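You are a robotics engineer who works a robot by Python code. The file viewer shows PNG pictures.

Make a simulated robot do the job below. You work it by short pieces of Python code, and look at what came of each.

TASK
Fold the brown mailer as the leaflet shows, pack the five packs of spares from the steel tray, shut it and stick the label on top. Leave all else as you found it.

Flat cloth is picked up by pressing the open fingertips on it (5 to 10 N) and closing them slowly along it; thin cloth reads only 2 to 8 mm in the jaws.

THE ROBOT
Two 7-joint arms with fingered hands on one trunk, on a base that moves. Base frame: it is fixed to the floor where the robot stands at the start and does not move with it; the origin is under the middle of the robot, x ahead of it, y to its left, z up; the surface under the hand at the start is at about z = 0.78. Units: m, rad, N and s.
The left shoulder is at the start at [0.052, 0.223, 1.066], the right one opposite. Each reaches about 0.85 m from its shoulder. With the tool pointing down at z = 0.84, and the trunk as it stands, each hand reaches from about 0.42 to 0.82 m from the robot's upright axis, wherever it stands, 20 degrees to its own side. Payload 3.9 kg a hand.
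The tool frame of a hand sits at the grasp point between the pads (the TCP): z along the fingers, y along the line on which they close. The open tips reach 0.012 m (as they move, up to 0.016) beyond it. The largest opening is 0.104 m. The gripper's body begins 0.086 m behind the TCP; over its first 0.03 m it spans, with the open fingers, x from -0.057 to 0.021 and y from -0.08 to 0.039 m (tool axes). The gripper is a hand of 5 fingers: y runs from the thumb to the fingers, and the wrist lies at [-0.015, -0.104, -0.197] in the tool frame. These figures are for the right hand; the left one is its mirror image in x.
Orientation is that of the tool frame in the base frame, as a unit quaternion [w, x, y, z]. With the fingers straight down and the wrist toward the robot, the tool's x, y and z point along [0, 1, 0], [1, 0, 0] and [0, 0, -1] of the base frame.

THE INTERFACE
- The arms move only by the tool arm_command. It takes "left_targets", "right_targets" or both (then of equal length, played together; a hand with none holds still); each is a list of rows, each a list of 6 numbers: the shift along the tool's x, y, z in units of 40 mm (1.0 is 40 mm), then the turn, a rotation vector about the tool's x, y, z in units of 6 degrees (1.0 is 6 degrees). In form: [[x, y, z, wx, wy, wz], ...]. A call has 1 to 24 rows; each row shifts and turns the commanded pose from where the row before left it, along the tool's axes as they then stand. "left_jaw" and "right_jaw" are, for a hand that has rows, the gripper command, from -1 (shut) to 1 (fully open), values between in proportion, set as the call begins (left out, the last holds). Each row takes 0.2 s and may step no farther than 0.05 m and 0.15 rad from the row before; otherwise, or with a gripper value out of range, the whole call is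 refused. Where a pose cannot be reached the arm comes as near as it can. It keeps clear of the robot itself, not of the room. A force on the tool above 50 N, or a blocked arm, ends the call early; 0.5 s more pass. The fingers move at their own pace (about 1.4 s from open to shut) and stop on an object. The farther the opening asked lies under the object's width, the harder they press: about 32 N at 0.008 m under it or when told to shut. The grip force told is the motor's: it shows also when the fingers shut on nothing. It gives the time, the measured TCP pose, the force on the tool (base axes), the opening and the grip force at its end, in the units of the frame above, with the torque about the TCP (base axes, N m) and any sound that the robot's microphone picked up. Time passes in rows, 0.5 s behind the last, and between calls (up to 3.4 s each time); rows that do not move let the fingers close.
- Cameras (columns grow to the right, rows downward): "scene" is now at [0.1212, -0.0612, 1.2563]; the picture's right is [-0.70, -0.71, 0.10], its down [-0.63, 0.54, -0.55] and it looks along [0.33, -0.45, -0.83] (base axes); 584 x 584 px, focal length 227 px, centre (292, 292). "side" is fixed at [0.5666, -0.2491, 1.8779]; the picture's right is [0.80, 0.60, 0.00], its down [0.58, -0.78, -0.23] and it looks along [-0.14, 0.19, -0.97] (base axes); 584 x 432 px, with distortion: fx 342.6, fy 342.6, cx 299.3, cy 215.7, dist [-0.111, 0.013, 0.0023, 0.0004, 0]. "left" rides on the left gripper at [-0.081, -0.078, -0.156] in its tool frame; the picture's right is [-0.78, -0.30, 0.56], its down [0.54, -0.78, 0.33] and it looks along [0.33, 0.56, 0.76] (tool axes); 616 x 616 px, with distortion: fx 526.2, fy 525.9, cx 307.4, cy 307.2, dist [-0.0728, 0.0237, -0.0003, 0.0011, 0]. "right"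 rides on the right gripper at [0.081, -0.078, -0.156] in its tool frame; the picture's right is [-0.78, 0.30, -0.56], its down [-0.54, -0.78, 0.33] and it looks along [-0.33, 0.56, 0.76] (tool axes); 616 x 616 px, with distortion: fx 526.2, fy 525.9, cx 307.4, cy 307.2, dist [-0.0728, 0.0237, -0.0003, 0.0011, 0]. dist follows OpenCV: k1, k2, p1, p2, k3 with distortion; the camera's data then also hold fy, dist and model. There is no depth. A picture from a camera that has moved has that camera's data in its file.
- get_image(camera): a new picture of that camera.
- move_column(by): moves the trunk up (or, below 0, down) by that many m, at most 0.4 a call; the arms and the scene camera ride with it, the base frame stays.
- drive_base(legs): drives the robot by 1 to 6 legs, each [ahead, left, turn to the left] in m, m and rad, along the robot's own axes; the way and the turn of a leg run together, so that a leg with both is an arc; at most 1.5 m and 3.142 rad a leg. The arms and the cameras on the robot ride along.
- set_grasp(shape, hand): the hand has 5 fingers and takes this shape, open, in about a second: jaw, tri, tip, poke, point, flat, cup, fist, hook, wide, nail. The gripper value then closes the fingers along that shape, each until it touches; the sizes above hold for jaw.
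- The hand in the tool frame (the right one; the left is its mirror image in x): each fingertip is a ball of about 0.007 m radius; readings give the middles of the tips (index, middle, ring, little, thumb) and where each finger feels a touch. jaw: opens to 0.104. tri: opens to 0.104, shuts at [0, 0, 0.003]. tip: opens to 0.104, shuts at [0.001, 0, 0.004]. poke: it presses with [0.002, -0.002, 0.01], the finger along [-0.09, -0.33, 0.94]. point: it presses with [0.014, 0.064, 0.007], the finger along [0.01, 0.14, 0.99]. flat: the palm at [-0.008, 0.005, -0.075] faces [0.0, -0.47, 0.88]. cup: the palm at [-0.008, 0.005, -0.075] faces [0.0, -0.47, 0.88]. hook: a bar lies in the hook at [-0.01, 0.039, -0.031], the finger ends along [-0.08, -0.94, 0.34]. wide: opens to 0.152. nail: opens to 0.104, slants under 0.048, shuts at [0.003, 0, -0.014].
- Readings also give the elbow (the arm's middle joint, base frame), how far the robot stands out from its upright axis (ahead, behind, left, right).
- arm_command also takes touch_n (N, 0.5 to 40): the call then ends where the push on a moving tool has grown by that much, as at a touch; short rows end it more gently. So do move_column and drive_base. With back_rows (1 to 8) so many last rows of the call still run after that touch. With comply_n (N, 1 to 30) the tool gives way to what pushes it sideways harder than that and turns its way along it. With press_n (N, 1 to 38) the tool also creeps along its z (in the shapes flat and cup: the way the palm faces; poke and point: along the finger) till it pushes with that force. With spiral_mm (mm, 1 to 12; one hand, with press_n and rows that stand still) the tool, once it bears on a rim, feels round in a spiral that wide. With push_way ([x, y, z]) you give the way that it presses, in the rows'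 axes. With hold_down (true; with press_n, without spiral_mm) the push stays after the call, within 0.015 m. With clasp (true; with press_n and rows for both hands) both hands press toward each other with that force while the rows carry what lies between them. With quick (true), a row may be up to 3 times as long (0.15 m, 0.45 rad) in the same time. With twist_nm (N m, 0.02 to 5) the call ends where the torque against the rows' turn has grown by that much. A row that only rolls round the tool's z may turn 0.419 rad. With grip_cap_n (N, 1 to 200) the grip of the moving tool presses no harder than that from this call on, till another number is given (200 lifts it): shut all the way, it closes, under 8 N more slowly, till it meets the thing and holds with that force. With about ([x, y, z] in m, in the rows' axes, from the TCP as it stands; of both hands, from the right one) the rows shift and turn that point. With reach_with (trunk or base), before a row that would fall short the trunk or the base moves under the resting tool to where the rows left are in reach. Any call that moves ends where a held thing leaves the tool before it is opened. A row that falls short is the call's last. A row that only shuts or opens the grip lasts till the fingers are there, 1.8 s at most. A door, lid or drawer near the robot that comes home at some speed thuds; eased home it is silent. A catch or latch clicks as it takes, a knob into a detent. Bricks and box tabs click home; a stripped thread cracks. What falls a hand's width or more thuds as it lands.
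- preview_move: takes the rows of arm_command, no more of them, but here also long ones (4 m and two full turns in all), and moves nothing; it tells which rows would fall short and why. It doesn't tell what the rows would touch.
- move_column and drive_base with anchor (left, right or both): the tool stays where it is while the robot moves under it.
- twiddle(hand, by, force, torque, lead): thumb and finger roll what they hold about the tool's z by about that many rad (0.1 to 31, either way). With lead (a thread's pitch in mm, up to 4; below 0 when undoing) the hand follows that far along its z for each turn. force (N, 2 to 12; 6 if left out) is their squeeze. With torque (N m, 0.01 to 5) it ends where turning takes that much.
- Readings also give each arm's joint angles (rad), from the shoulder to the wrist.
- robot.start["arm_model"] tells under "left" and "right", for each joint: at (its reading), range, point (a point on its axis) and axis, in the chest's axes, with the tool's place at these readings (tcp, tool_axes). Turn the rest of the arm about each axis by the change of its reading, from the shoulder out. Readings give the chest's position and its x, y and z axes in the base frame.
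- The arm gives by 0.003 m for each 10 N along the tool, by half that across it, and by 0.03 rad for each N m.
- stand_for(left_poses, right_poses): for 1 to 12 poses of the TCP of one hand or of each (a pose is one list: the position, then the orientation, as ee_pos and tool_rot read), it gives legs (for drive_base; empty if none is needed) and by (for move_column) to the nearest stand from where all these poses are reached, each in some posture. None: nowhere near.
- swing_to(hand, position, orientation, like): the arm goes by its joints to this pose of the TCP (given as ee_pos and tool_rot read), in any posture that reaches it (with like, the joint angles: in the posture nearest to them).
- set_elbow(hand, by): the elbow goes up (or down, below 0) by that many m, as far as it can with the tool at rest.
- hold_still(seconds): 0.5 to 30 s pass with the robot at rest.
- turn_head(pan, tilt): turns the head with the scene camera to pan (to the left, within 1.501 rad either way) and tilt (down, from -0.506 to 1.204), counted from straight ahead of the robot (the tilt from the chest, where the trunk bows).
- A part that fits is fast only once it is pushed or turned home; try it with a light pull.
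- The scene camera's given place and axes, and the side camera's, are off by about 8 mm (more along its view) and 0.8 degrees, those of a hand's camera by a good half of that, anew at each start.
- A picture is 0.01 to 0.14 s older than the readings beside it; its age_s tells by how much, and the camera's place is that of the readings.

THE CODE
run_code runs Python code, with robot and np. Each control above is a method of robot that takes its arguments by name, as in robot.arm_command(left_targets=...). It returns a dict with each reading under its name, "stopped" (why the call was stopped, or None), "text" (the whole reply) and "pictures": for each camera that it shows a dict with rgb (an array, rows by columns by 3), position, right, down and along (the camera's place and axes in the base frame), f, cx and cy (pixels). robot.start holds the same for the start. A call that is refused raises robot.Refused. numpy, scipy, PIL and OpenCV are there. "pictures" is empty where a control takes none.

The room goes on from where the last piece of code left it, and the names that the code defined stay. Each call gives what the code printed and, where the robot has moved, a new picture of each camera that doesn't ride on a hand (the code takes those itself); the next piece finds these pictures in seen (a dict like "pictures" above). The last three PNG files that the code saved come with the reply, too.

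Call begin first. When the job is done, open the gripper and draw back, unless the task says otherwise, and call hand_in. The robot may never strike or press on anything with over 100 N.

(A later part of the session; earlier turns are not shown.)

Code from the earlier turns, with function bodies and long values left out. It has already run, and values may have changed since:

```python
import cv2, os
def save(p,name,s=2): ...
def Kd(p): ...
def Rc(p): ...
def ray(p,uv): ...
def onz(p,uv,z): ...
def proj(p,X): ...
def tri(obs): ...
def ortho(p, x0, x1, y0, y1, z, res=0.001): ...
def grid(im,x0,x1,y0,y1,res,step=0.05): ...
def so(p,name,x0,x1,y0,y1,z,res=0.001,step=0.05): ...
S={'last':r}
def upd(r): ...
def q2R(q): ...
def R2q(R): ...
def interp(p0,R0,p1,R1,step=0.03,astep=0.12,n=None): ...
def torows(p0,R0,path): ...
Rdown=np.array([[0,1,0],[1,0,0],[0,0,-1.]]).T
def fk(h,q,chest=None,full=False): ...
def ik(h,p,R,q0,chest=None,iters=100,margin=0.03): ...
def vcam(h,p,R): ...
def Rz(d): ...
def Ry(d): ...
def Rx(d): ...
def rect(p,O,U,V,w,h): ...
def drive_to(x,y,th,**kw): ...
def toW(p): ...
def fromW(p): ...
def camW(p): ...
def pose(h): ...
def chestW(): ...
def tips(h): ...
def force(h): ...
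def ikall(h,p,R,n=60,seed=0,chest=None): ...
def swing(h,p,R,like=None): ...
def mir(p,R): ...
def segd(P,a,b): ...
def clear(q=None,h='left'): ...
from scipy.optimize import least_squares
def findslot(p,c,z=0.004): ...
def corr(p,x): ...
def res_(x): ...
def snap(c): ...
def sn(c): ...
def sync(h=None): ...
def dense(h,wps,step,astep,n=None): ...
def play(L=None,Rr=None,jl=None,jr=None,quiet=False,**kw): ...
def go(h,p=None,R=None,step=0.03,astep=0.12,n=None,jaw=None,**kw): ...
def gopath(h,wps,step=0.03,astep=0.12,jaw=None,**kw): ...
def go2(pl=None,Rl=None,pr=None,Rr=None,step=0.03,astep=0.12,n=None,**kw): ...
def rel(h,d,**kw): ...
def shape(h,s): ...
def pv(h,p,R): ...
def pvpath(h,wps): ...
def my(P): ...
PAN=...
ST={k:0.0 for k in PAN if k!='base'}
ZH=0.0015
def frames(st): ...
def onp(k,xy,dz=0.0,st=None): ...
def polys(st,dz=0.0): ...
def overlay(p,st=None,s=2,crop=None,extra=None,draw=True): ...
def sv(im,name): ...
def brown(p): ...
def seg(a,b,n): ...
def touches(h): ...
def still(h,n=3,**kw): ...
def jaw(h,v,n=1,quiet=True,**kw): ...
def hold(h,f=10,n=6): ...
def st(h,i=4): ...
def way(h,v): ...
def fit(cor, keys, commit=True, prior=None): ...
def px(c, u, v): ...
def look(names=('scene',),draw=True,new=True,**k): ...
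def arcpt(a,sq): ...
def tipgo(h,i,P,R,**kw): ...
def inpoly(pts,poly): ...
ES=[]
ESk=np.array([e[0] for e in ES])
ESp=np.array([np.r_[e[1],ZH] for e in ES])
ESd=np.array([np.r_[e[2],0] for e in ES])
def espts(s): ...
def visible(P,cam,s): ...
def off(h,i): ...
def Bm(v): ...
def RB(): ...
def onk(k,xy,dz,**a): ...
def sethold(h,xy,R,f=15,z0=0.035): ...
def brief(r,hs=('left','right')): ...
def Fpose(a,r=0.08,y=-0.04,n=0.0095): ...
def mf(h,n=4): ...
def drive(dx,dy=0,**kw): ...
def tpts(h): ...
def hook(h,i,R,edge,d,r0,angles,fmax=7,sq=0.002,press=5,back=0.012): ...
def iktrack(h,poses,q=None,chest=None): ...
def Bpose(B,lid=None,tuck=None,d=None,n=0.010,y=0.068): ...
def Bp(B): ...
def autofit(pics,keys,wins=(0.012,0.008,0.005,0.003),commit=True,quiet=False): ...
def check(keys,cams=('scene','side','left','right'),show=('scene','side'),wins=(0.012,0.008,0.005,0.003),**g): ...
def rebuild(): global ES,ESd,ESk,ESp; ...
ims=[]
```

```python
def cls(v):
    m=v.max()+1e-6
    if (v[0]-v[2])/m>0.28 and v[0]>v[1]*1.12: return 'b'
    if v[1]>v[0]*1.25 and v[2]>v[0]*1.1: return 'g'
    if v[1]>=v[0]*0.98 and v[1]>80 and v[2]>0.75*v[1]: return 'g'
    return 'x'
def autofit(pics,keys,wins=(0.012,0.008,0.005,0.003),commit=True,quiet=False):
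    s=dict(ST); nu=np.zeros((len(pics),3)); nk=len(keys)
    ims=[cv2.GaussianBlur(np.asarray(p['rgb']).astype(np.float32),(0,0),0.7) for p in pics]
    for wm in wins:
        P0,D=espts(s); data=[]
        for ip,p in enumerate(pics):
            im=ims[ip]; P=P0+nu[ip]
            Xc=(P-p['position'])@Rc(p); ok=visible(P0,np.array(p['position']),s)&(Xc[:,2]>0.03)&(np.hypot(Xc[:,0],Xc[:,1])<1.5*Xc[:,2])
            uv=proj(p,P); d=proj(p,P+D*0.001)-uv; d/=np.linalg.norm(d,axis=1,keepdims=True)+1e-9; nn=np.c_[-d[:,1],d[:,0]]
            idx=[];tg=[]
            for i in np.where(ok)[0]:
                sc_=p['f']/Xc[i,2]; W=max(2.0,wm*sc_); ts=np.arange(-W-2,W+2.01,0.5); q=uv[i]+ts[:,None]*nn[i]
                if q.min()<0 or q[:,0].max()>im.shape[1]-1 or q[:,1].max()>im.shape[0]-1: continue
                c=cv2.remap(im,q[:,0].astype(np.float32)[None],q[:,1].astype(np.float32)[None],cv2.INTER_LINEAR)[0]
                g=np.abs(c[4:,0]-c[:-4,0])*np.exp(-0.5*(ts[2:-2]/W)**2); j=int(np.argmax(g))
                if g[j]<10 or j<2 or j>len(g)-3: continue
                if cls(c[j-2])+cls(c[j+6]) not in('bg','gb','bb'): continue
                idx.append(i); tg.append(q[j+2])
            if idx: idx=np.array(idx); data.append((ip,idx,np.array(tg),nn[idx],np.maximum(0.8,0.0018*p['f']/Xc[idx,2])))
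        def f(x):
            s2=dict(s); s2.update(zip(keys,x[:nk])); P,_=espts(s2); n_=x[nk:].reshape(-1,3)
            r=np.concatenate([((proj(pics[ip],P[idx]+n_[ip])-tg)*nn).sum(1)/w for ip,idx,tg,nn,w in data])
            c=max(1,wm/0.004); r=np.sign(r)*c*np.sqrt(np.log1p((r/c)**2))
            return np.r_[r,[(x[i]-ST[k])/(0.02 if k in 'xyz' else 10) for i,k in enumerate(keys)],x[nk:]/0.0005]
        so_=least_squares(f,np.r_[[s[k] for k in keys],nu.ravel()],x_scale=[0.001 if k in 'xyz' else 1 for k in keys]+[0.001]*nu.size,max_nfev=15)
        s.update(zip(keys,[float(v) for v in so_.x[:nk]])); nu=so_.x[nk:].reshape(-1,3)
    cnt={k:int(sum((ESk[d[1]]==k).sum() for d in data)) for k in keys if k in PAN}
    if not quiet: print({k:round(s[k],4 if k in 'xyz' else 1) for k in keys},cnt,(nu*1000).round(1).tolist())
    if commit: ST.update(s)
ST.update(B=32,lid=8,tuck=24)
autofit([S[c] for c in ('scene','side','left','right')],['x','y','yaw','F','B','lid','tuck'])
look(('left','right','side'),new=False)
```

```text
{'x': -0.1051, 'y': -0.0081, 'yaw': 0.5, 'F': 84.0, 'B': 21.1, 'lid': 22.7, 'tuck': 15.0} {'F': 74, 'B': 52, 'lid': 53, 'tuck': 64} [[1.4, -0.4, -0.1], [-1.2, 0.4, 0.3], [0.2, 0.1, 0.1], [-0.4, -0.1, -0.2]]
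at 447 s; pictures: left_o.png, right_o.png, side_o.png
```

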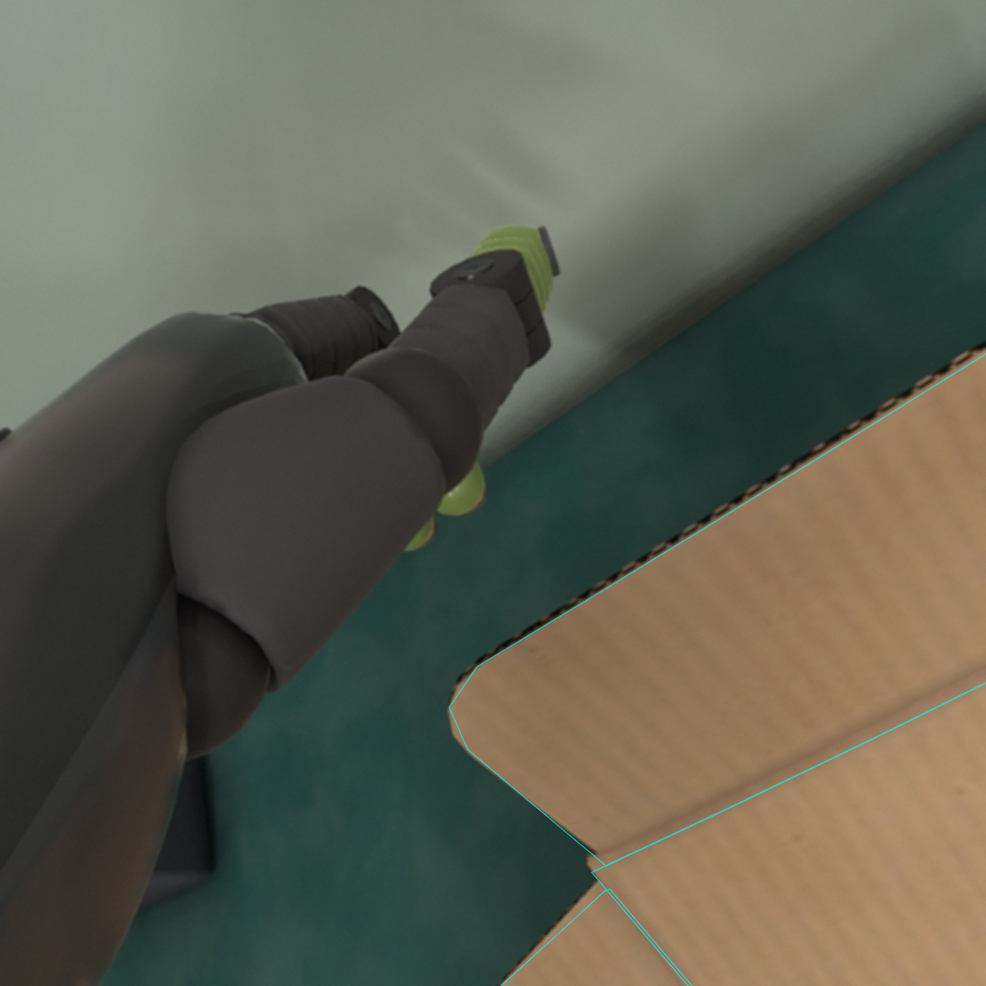

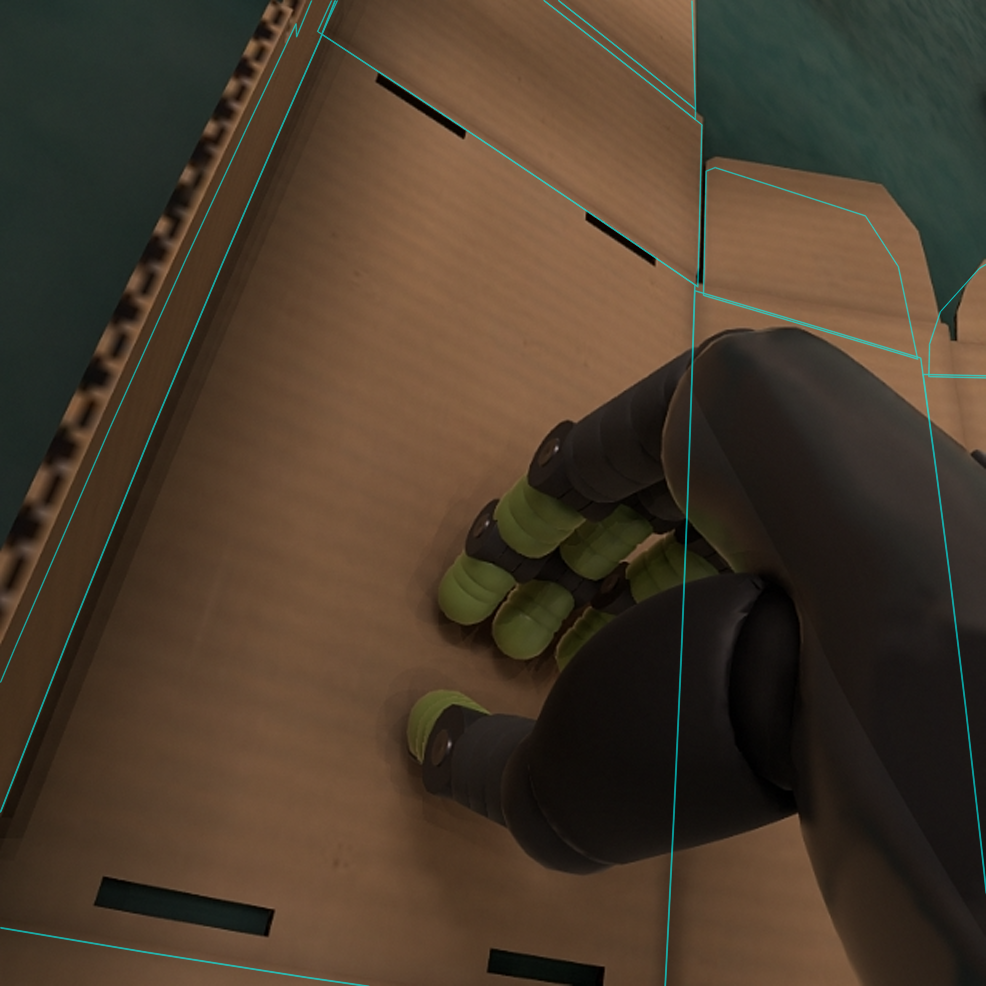

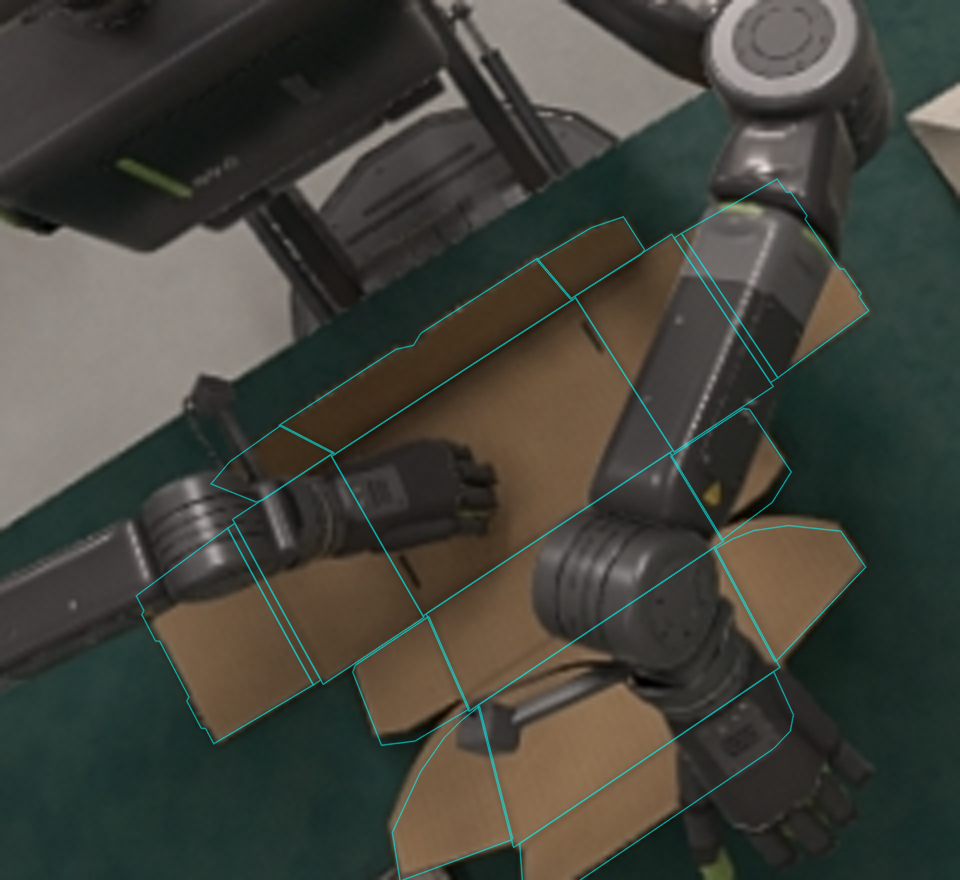

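```python
PAN['lid']=('B',(0.170,0),(0,-1,0),[(0.170,-0.107),(0.317,-0.107),(0.317,0.107),(0.170,0.107)])
PAN['B']=('base',(0.0765,0),(0,-1,0),[(0.0765,-0.115),(0.170,-0.115),(0.170,0.115),(0.0765,0.115)])
PAN['tuck']=('lid',(0.317,0),(0,-1,0),[(x-0.0025,y) for x,y in PAN['tuck'][3]])
rebuild()
ST.update(B=31.5,lid=6,tuck=24)
autofit([S[c] for c in ('scene','side','left','right')],['x','y','yaw','F','lid','tuck'])
look(('left','scene','side'),new=False)
autofit([S[c] for c in ('scene','side','left','right')],['x','y','yaw','F','B','lid','tuck'],wins=(0.005,0.003),commit=False)
```

```text
{'x': -0.1052, 'y': -0.0077, 'yaw': 0.5, 'F': 84.0, 'lid': 3.5, 'tuck': 27.7} {'F': 74, 'lid': 37, 'tuck': 52} [[1.5, -0.7, -0.6], [-1.1, 0.5, 0.1], [0.2, 0.3, 0.3], [-0.6, -0.0, -0.5]]
{'x': -0.1046, 'y': -0.0074, 'yaw': 0.5, 'F': 83.7, 'B': 31.8, 'lid': 3.1, 'tuck': 28.5} {'F': 96, 'B': 37, 'lid': 32, 'tuck': 51} [[1.1, -0.5, -0.8], [-1.0, 0.4, 0.1], [0.2, 0.3, 0.3], [-0.4, -0.2, -0.1]]
at 447 s; pictures: left_o.png, scene_o.png, side_o.png
```

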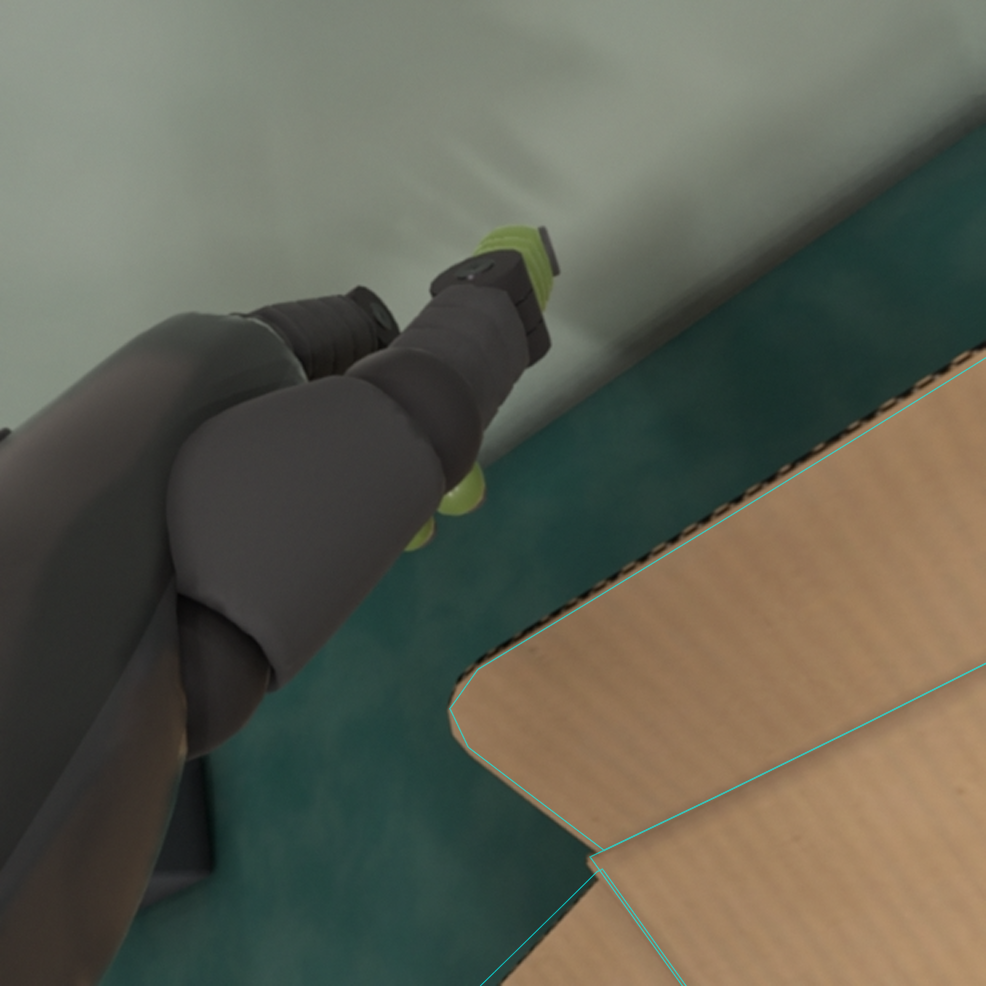

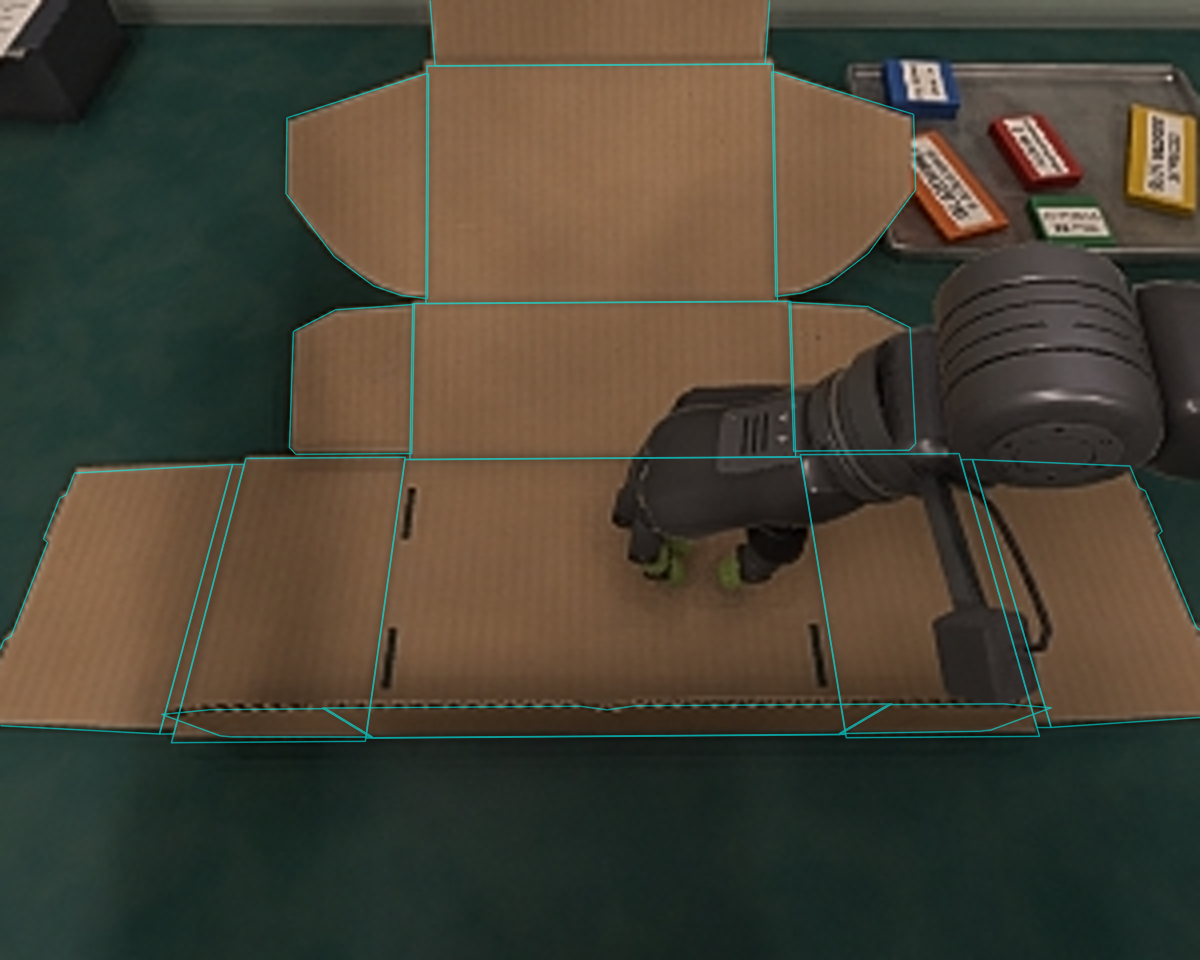

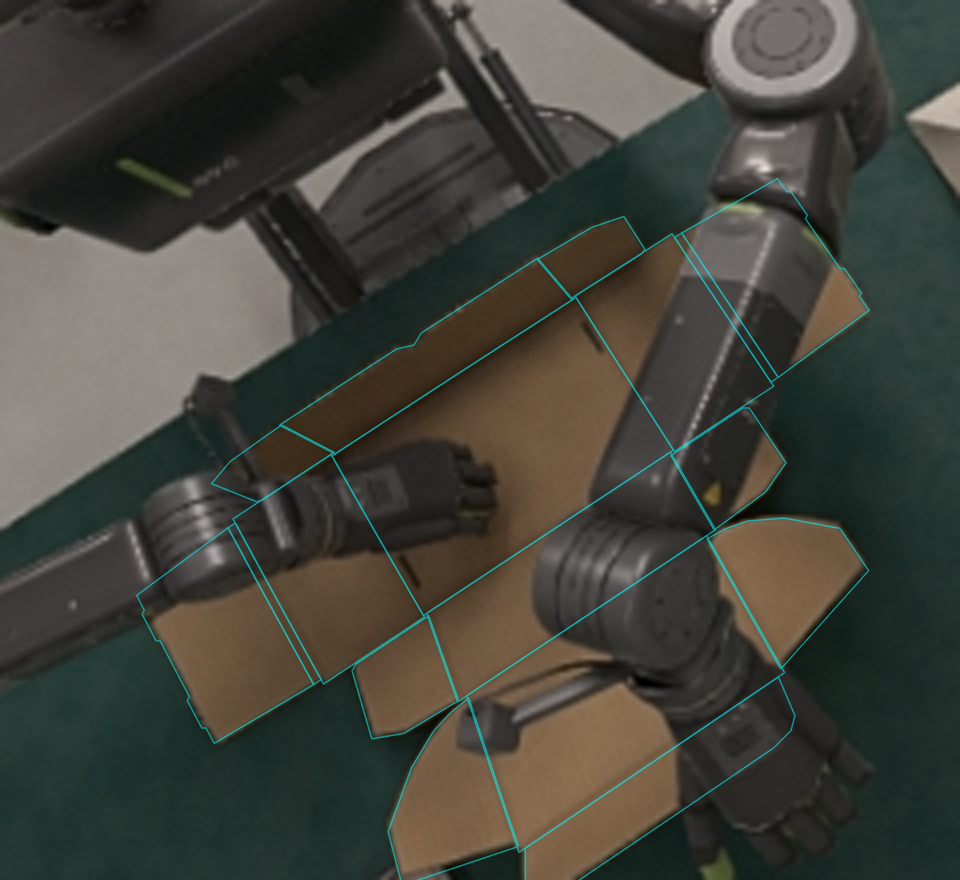

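```python
go('left',(0.17,0.14,0.26),Ry(15)@Rdown,quiet=True)
shape('left','jaw'); jaw('left',-0.3,5); print(S['last']['left_fingertips'])
oJ=off('left',0)
def Dpose(B,lid=None,xd=0.272,n=0.0095,y=0.134,dl=None):
    lid=np.interp(B,[32,45,80,134],[3,9,11,14]) if lid is None else lid
    dl=np.interp(B,[32,45],[0,6]) if dl is None else dl
    R=RB()@Ry(np.interp(B,[32,80,134],[25,5,-10]))@Rdown
    return onk('dL',(xd,y),-n,B=B,lid=lid,dL=dl)-R@oJ,R
pre=[Dpose(32,xd=0.335,n=-0.01),Dpose(32,xd=0.33,n=0.018),Dpose(32,xd=0.278,n=0.014)]
q=iktrack('left',pre+[Dpose(B) for B in (45,60,75,88)])
pvpath('left',pre+[Dpose(B) for B in (45,60,75,88)])
c=chestW(); iktrack('left',[Dpose(B) for B in (50,75,90,105,120,134)],q,(c[0]-[0.17,0,0],c[1]))
```

```text
[[-0.0055, 0.0244, 0.0045], [0.0103, 0.0256, 0.0037], [0.0273, 0.0262, -0.0009], [0.0415, 0.0274, -0.0127], [-0.0006, -0.0258, 0.003]]
[0.159 0.134 0.168] [ 1.91  0.41 -1.56  1.12  1.55 -1.57  0.71] err 0.0001 margin 0.44 elbow [-0.09  0.33  0.34] wrist [0.15 0.15 0.39]
[0.171 0.134 0.142] [ 1.87  0.39 -1.58  1.07  1.53 -1.52  0.68] err 0.0001 margin 0.49 elbow [-0.09  0.32  0.33] wrist [0.16 0.15 0.37]
[0.126 0.134 0.116] [ 1.84  0.52 -1.59  1.36  1.51 -1.49  0.85] err 0.0001 margin 0.52 elbow [-0.1   0.36  0.32] wrist [0.11 0.15 0.34]
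[0.08  0.134 0.159] [ 1.93  0.64 -1.57  1.65  1.49 -1.53  1.02] err 0.0001 margin 0.48 elbow [-0.13  0.39  0.34] wrist [0.05 0.15 0.38]
[0.035 0.134 0.186] [ 2.    0.73 -1.54  1.91  1.46 -1.55  1.18] err 0.0001 margin 0.45 elbow [-0.15  0.42  0.36] wrist [-0.02  0.15  0.4 ]
[-0.015  0.134  0.201] [ 2.06  0.81 -1.51  2.17  1.43 -1.59  1.36] err 0.0001 margin 0.35 elbow [-0.17  0.44  0.37] wrist [-0.09  0.15  0.41]
[-0.061  0.133  0.202] [ 2.1   0.85 -1.48  2.37  1.42 -1.63  1.52] err 0.0001 margin 0.14 elbow [-0.18  0.45  0.37] wrist [-0.16  0.15  0.4 ]
every row is in reach
[0.066 0.134 0.169] [ 1.89  0.24 -1.57  0.73  1.48 -1.43  0.51] err 0.0001 margin 0.58 elbow [-0.25  0.27  0.34] wrist [0.03 0.15 0.39]
[-0.015  0.134  0.201] [ 1.99  0.57 -1.58  1.49  1.36 -1.41  0.94] err 0.0000 margin 0.60 elbow [-0.29  0.38  0.36] wrist [-0.09  0.15  0.41]
[-0.068  0.133  0.202] [ 2.02  0.69 -1.59  1.81  1.29 -1.43  1.14] err 0.0002 margin 0.58 elbow [-0.31  0.41  0.36] wrist [-0.16  0.15  0.4 ]
[-0.12   0.133  0.189] [ 2.03  0.78 -1.6   2.08  1.2  -1.45  1.33] err 0.0001 margin 0.43 elbow [-0.33  0.43  0.36] wrist [-0.23  0.15  0.38]
[-0.167  0.132  0.163] [ 2.01  0.84 -1.64  2.32  1.06 -1.49  1.52] err 0.0002 margin 0.19 elbow [-0.34  0.45  0.35] wrist [-0.29  0.15  0.35]
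[-0.203  0.132  0.129] [ 1.95  0.84 -1.71  2.48  0.88 -1.55  1.69] err 0.0059 margin 0.03 elbow [-0.34  0.45  0.34] wrist [-0.33  0.14  0.31]
at 452 s; pictures: scene, side
```

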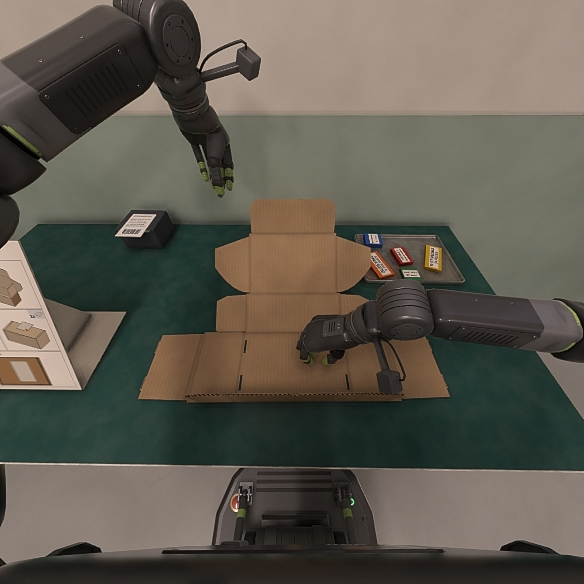

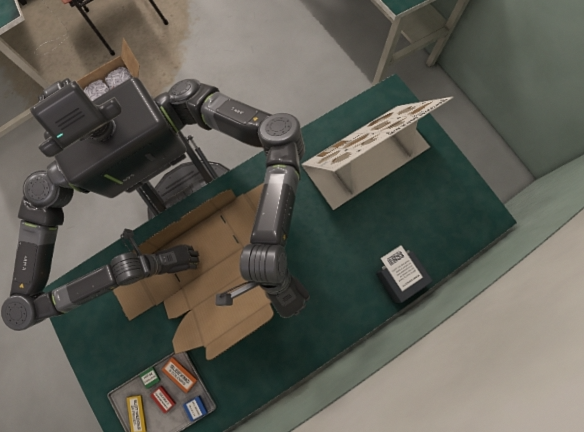

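```python
gopath('left',pre[:1],quiet=True); gopath('left',pre[1:],step=0.008,quiet=True); st('left',0)
prev=32
for B in (40,55,70,86):
    gopath('left',[Dpose(b) for b in np.linspace(prev,B,5)[1:]],step=0.012,quiet=True); prev=B; st('left',0); print(clear())
check(['x','y','yaw','B','lid','tuck','dL'],show=('scene','left','right'),B=86,lid=11,tuck=28,dL=6)
```

```text
left tcp [0.125  0.1329 0.115 ] tip [0.1452 0.1275 0.1006] F [0.1 0.9 0.5] None | other F [ 0.6 -0.3 12.2]
left tcp [0.0962 0.1331 0.1408] tip [0.1173 0.1278 0.1277] F [-0.1 -0.  -0.2] None | other F [ 1.7 -1.2 14.8]
0.099
left tcp [0.0511 0.1325 0.1759] tip [0.0746 0.1261 0.1658] F [ 0.1 -0.6 -0.2] left_touch: [[-0.0054, 0.0189, 0.0023], -, -, -, -] | other F [ 1.1 -1.4 13.5]
0.12
left tcp [0.0033 0.1343 0.1951] tip [0.0269 0.1286 0.187 ] F [ 1.4  0.4 -0.3] left_touch: [[-0.0059, 0.0183, 0.0041], -, -, -, -] | other F [ 1.8 -0.7 15.1]
0.144
left tcp [-0.0539  0.1336  0.1998] tip [-0.0295  0.1279  0.1943] F [0.8 1.  0. ] left_touch: [[-0.0069, 0.019, 0.0057], -, -, -, -] | other F [ 1.1 -0.6 11.3]
0.167
{'x': -0.1058, 'y': -0.0071, 'yaw': 0.8, 'B': 85.4, 'lid': 13.2, 'tuck': 23.9, 'dL': 1.8} {'B': 29, 'lid': 56, 'tuck': 94, 'dL': 24} [[1.0, -0.4, -0.6], [-0.3, 0.3, 0.0], [0.0, 0.2, 0.2], [-0.7, -0.0, -0.4]]
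at 465 s; pictures: scene, side, scene_o.png, left_o.png, right_o.png
```

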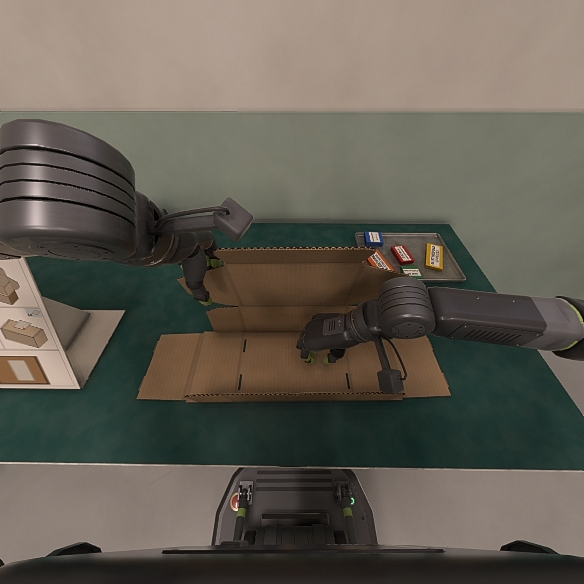

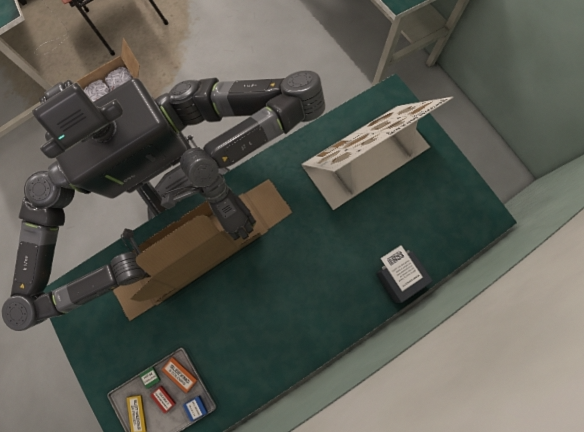

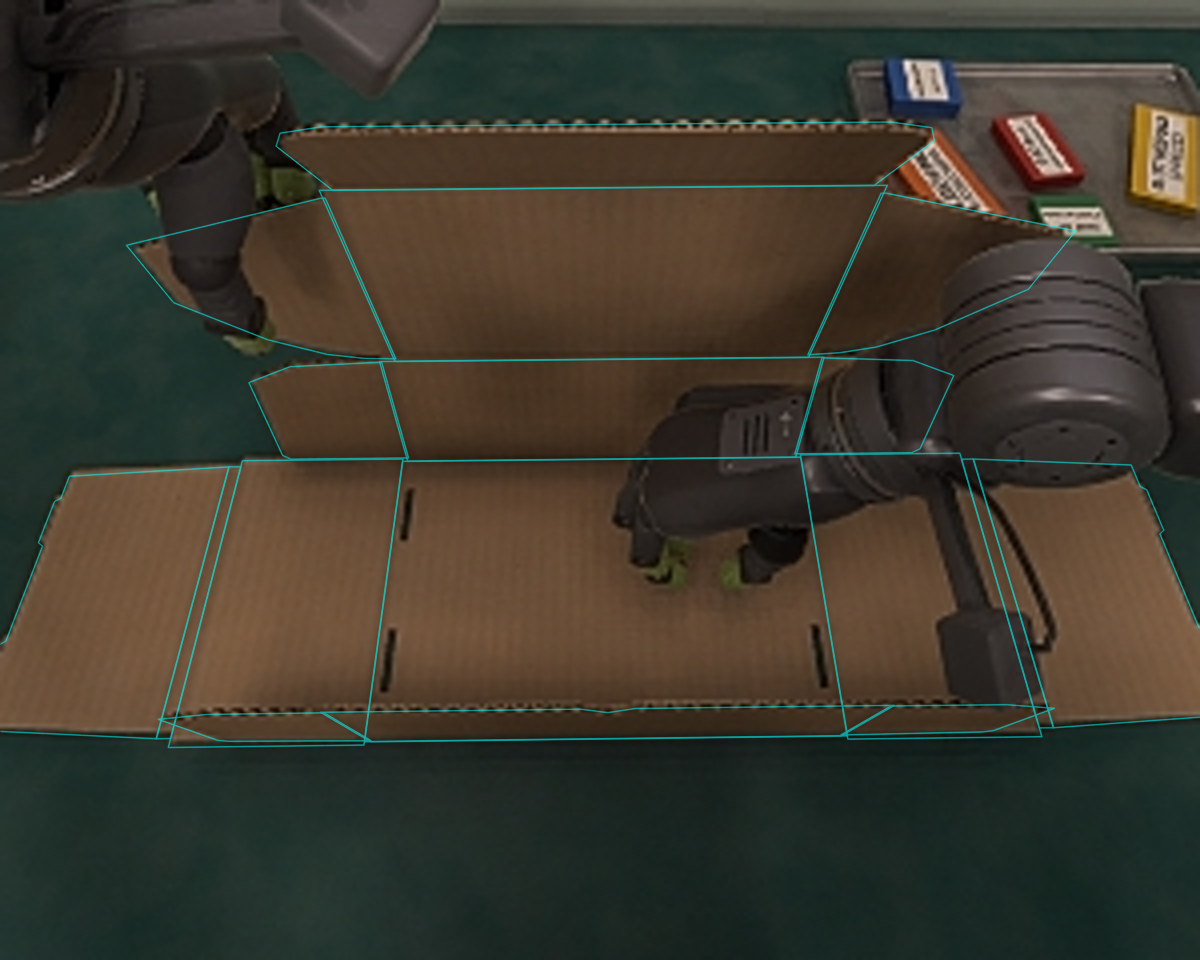

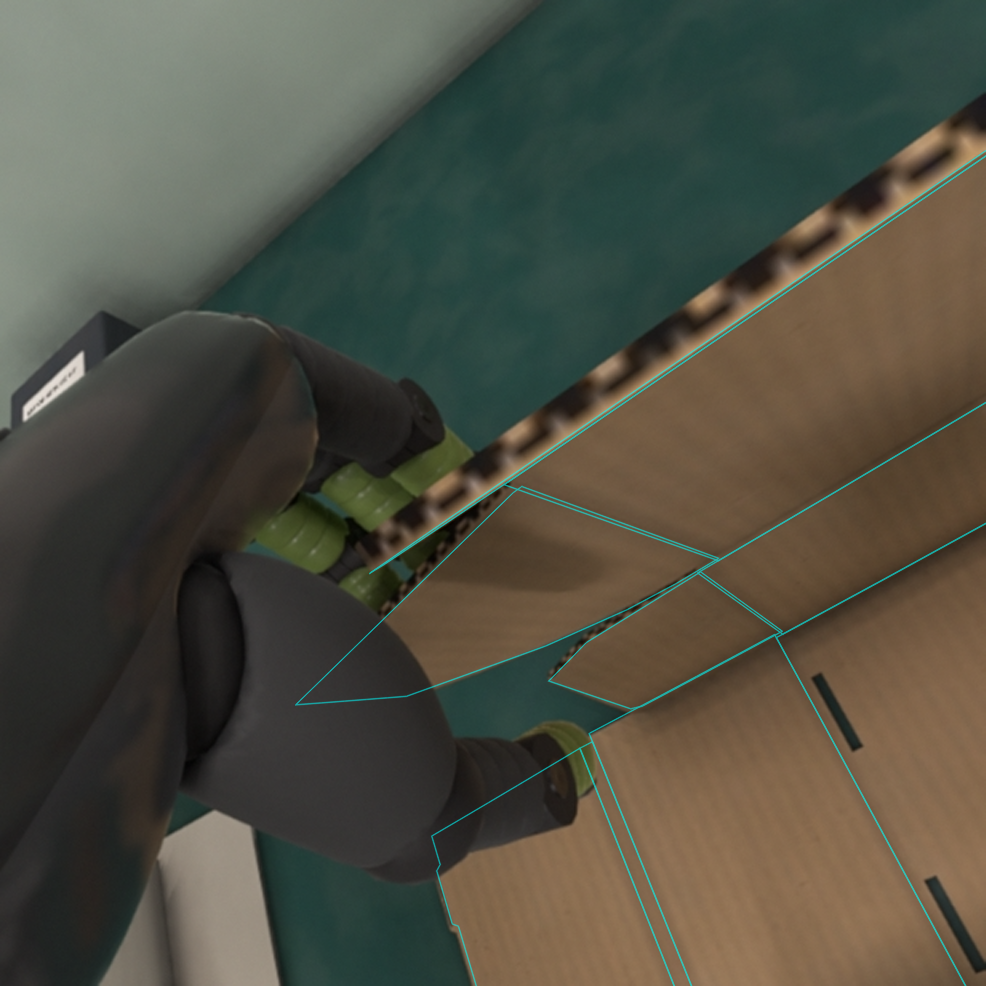

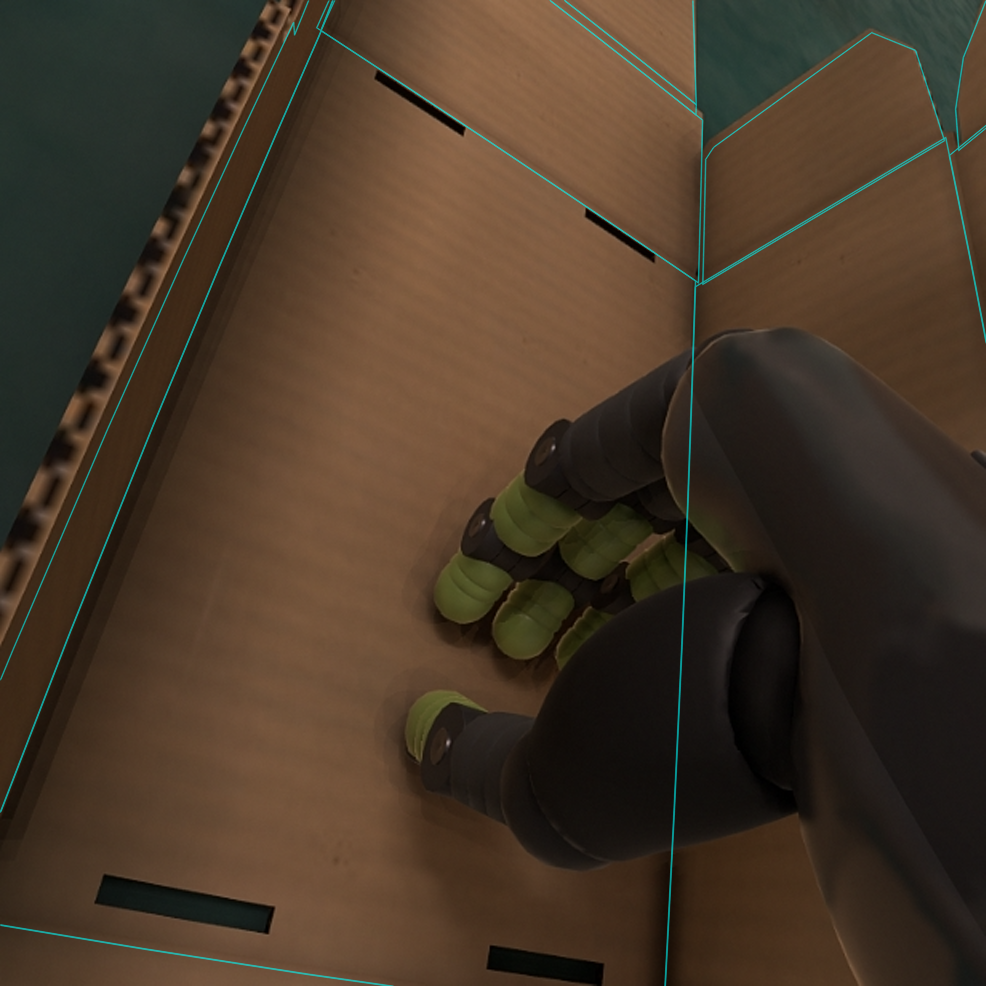

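```python
gopath('left',[Dpose(b,lid=l,dl=0) for b,l in ((78,10),(70,8),(62,6),(54,4),(47,3),(43,3))],step=0.012,quiet=True); st('left',0)
check(['x','y','yaw','B','lid','tuck'],show=(),B=45,lid=3,dL=0,wins=(0.008,0.005,0.003))
rel('right',(0,0,0.05),quiet=True)
P=Bm((0.02,-0.262,0)); go('right',(P[0],P[1],0.08),Rz(70)@Rdown,quiet=True)
r=drive(-0.17,anchor='left'); brief(r)
look(('scene','left'))
```

```text
left tcp [0.0935 0.1344 0.1436] tip [0.1153 0.1289 0.1312] F [0.5 0.3 0.3] None | other F [-0.3 -1.8 11.2]
{'x': -0.1059, 'y': -0.0073, 'yaw': 0.8, 'B': 47.0, 'lid': 2.7, 'tuck': 33.3} {'B': 37, 'lid': 60, 'tuck': 35} [[1.0, -0.6, -0.8], [-0.3, 0.7, 0.1], [-0.8, 0.0, 0.1], [0.1, -0.1, -0.0]]
[-0.5923 -0.0092  0.    ] 0.2642800992220806 None
t=475.1 | left p=[0.0928 0.1331 0.1417] F=[-0.   0.4  0.5] op=0.0341 g=0.1 el=[-0.22  0.25  0.33] | right p=[-0.2255 -0.2752  0.0734] F=[ 0.2 -0.3  0. ] op=0.0149 g=0.0 el=[-0.49 -0.56  0.28]
  >> cut short: leg 1
at 475 s; pictures: scene, side, scene_o.png, left_o.png
```

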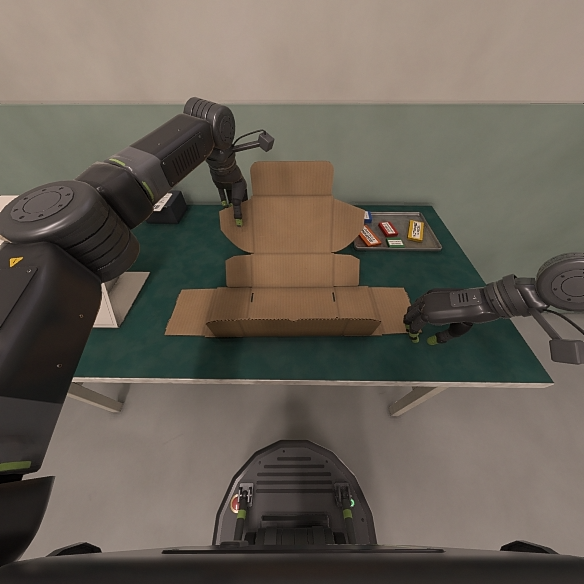

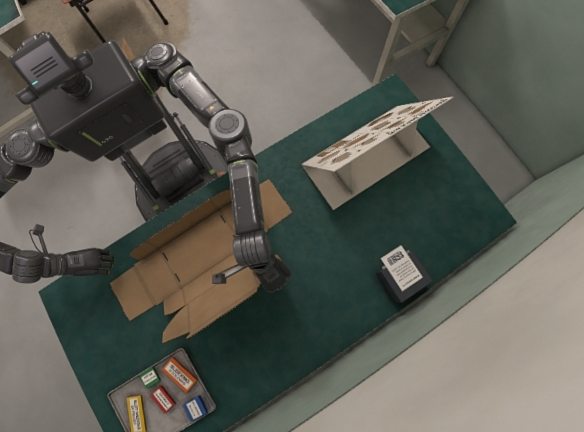

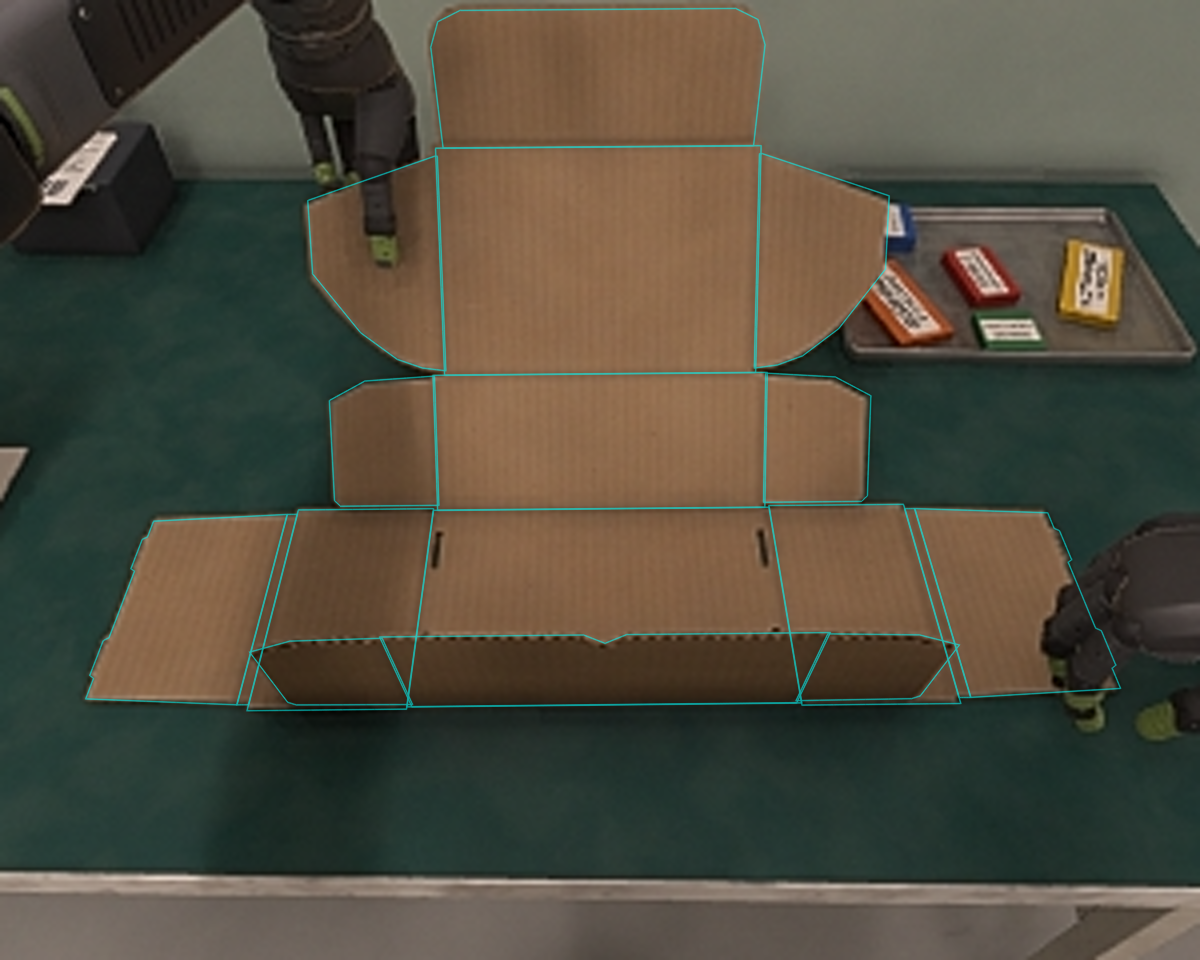

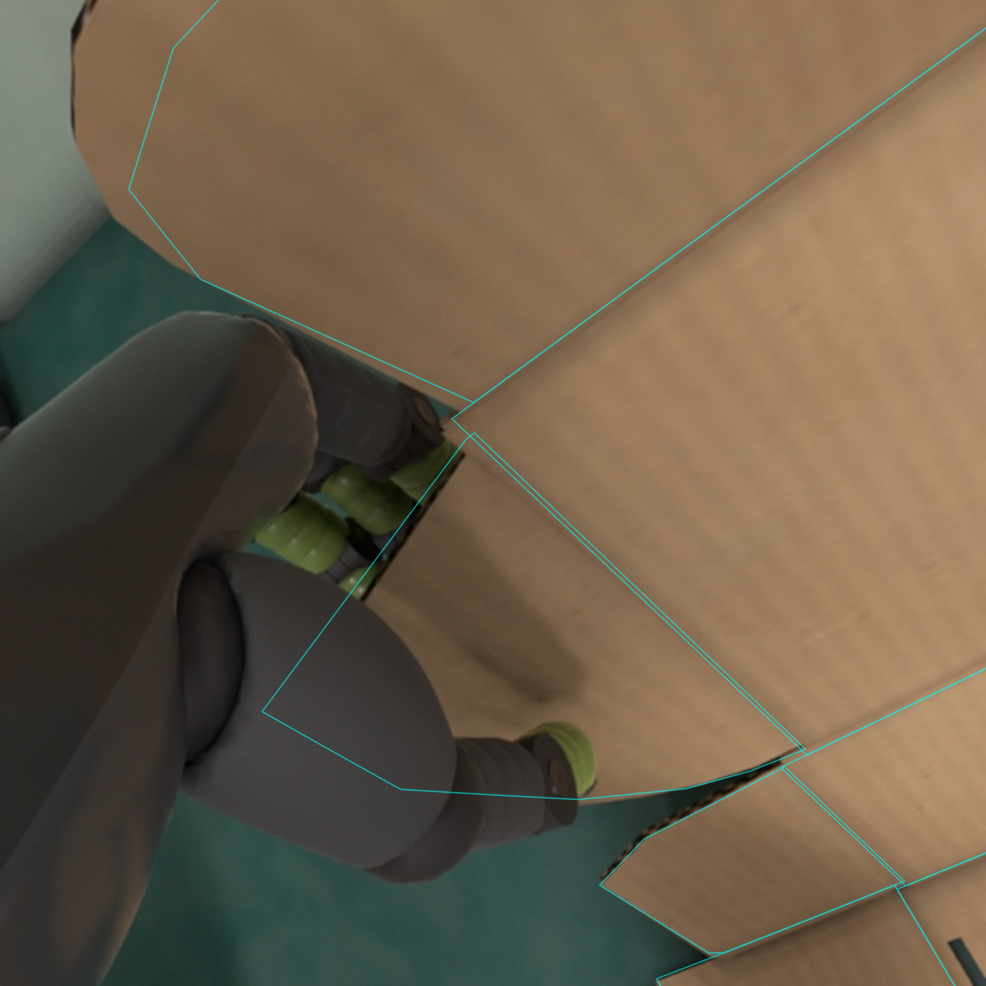

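```python
P=Bm((0.02,-0.262,0)); go('right',(P[0],P[1],0.07),Rz(70)@Rdown,quiet=True)
sethold('right',(0.02,-0.262),Rz(70)@Rdown,f=14)
def Dpose(B,lid=None,xd=0.272,n=0.0095,y=0.136,dl=2):
    lid=np.interp(B,[45,60,80,134],[3,10,13,17]) if lid is None else lid
    R=RB()@Ry(np.interp(B,[32,80,110,134],[25,5,0,5]))@Rdown
    return onk('dL',(xd,y),-n,B=B,lid=lid,dL=dl)-R@oJ,R
iktrack('left',[Dpose(B) for B in (60,90,105,120,128,134)])
if pvpath('left',[Dpose(B) for B in (50,60,75,90,105,115,125)]):
    prev=45
    for B in (65,85,105):
        gopath('left',[Dpose(b) for b in np.linspace(prev,B,6)[1:]],step=0.012,quiet=True); prev=B; st('left',0)
    check(['x','y','yaw','B','lid','tuck','dL'],show=('side','left','right'),B=105,lid=14,tuck=26,dL=2,wins=(0.01,0.006,0.004))
```

```text
t=479.7 STOP:stopped in row 9 (right hand): the force on the tool changed by as much as was asked; the  | right p=[-0.0823 -0.2698  0.0147] F=[0.5 0.4 0.2] op=0.0173 g=0.1 el=[-0.38 -0.51  0.23]
t=481.3 | right p=[-0.082  -0.2691  0.0147] F=[-1.8 -2.  14.9] op=0.0154 g=0.0 el=[-0.37 -0.51  0.23]
[0.036 0.136 0.185] [ 1.9   0.46 -1.53  1.22  1.4  -1.45  0.78] err 0.0002 margin 0.56 elbow [-0.25  0.34  0.35] wrist [-0.02  0.15  0.4 ]
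[-0.071  0.135  0.202] [ 1.97  0.72 -1.52  1.89  1.28 -1.49  1.18] err 0.0000 margin 0.52 elbow [-0.3   0.42  0.36] wrist [-0.16  0.15  0.4 ]
[-0.123  0.134  0.189] [ 1.98  0.8  -1.53  2.13  1.23 -1.53  1.34] err 0.0001 margin 0.38 elbow [-0.31  0.44  0.35] wrist [-0.23  0.15  0.39]
[-0.17   0.134  0.165] [ 1.95  0.84 -1.54  2.3   1.22 -1.56  1.47] err 0.0001 margin 0.22 elbow [-0.32  0.45  0.35] wrist [-0.27  0.15  0.37]
[-0.191  0.133  0.147] [ 1.93  0.85 -1.56  2.36  1.22 -1.57  1.52] err 0.0000 margin 0.15 elbow [-0.32  0.45  0.34] wrist [-0.28  0.15  0.35]
[-0.205  0.133  0.132] [ 1.91  0.85 -1.58  2.4   1.2  -1.57  1.56] err 0.0000 margin 0.11 elbow [-0.32  0.45  0.33] wrist [-0.29  0.15  0.34]
every row is in reach
left tcp [0.017  0.1373 0.1932] tip [0.0404 0.1317 0.1844] F [ 0.3 -0.1  0.2] left_touch: [[-0.0059, 0.0186, 0.0026], -, -, -, -] | other F [ 0.3 -0.9 13. ]
left tcp [-0.0544  0.1373  0.2042] tip [-0.03    0.1318  0.1984] F [ 0.8 -0.6 -0.4] left_touch: [[-0.0074, 0.0203, 0.006], -, -, -, -] | other F [-2.3 -0.5 14. ]
left tcp [-0.1251  0.1352  0.1915] tip [-0.1005  0.1297  0.1871] F [ 0.7 -0.2 -0.9] left_touch: [[-0.0066, 0.0204, 0.0073], -, -, -, -] | other F [-1.6 -1.3 15.4]
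{'x': -0.1063, 'y': -0.0059, 'yaw': 0.9, 'B': 107.0, 'lid': 10.9, 'tuck': 21.7, 'dL': 1.4} {'B': 65, 'lid': 75, 'tuck': 81, 'dL': 33} [[0.5, 0.0, 0.2], [-0.4, -0.2, 0.3], [0.2, 0.2, 0.5], [-0.3, 0.0, 0.4]]
at 489 s; pictures: scene, side, side_o.png, left_o.png, right_o.png
```

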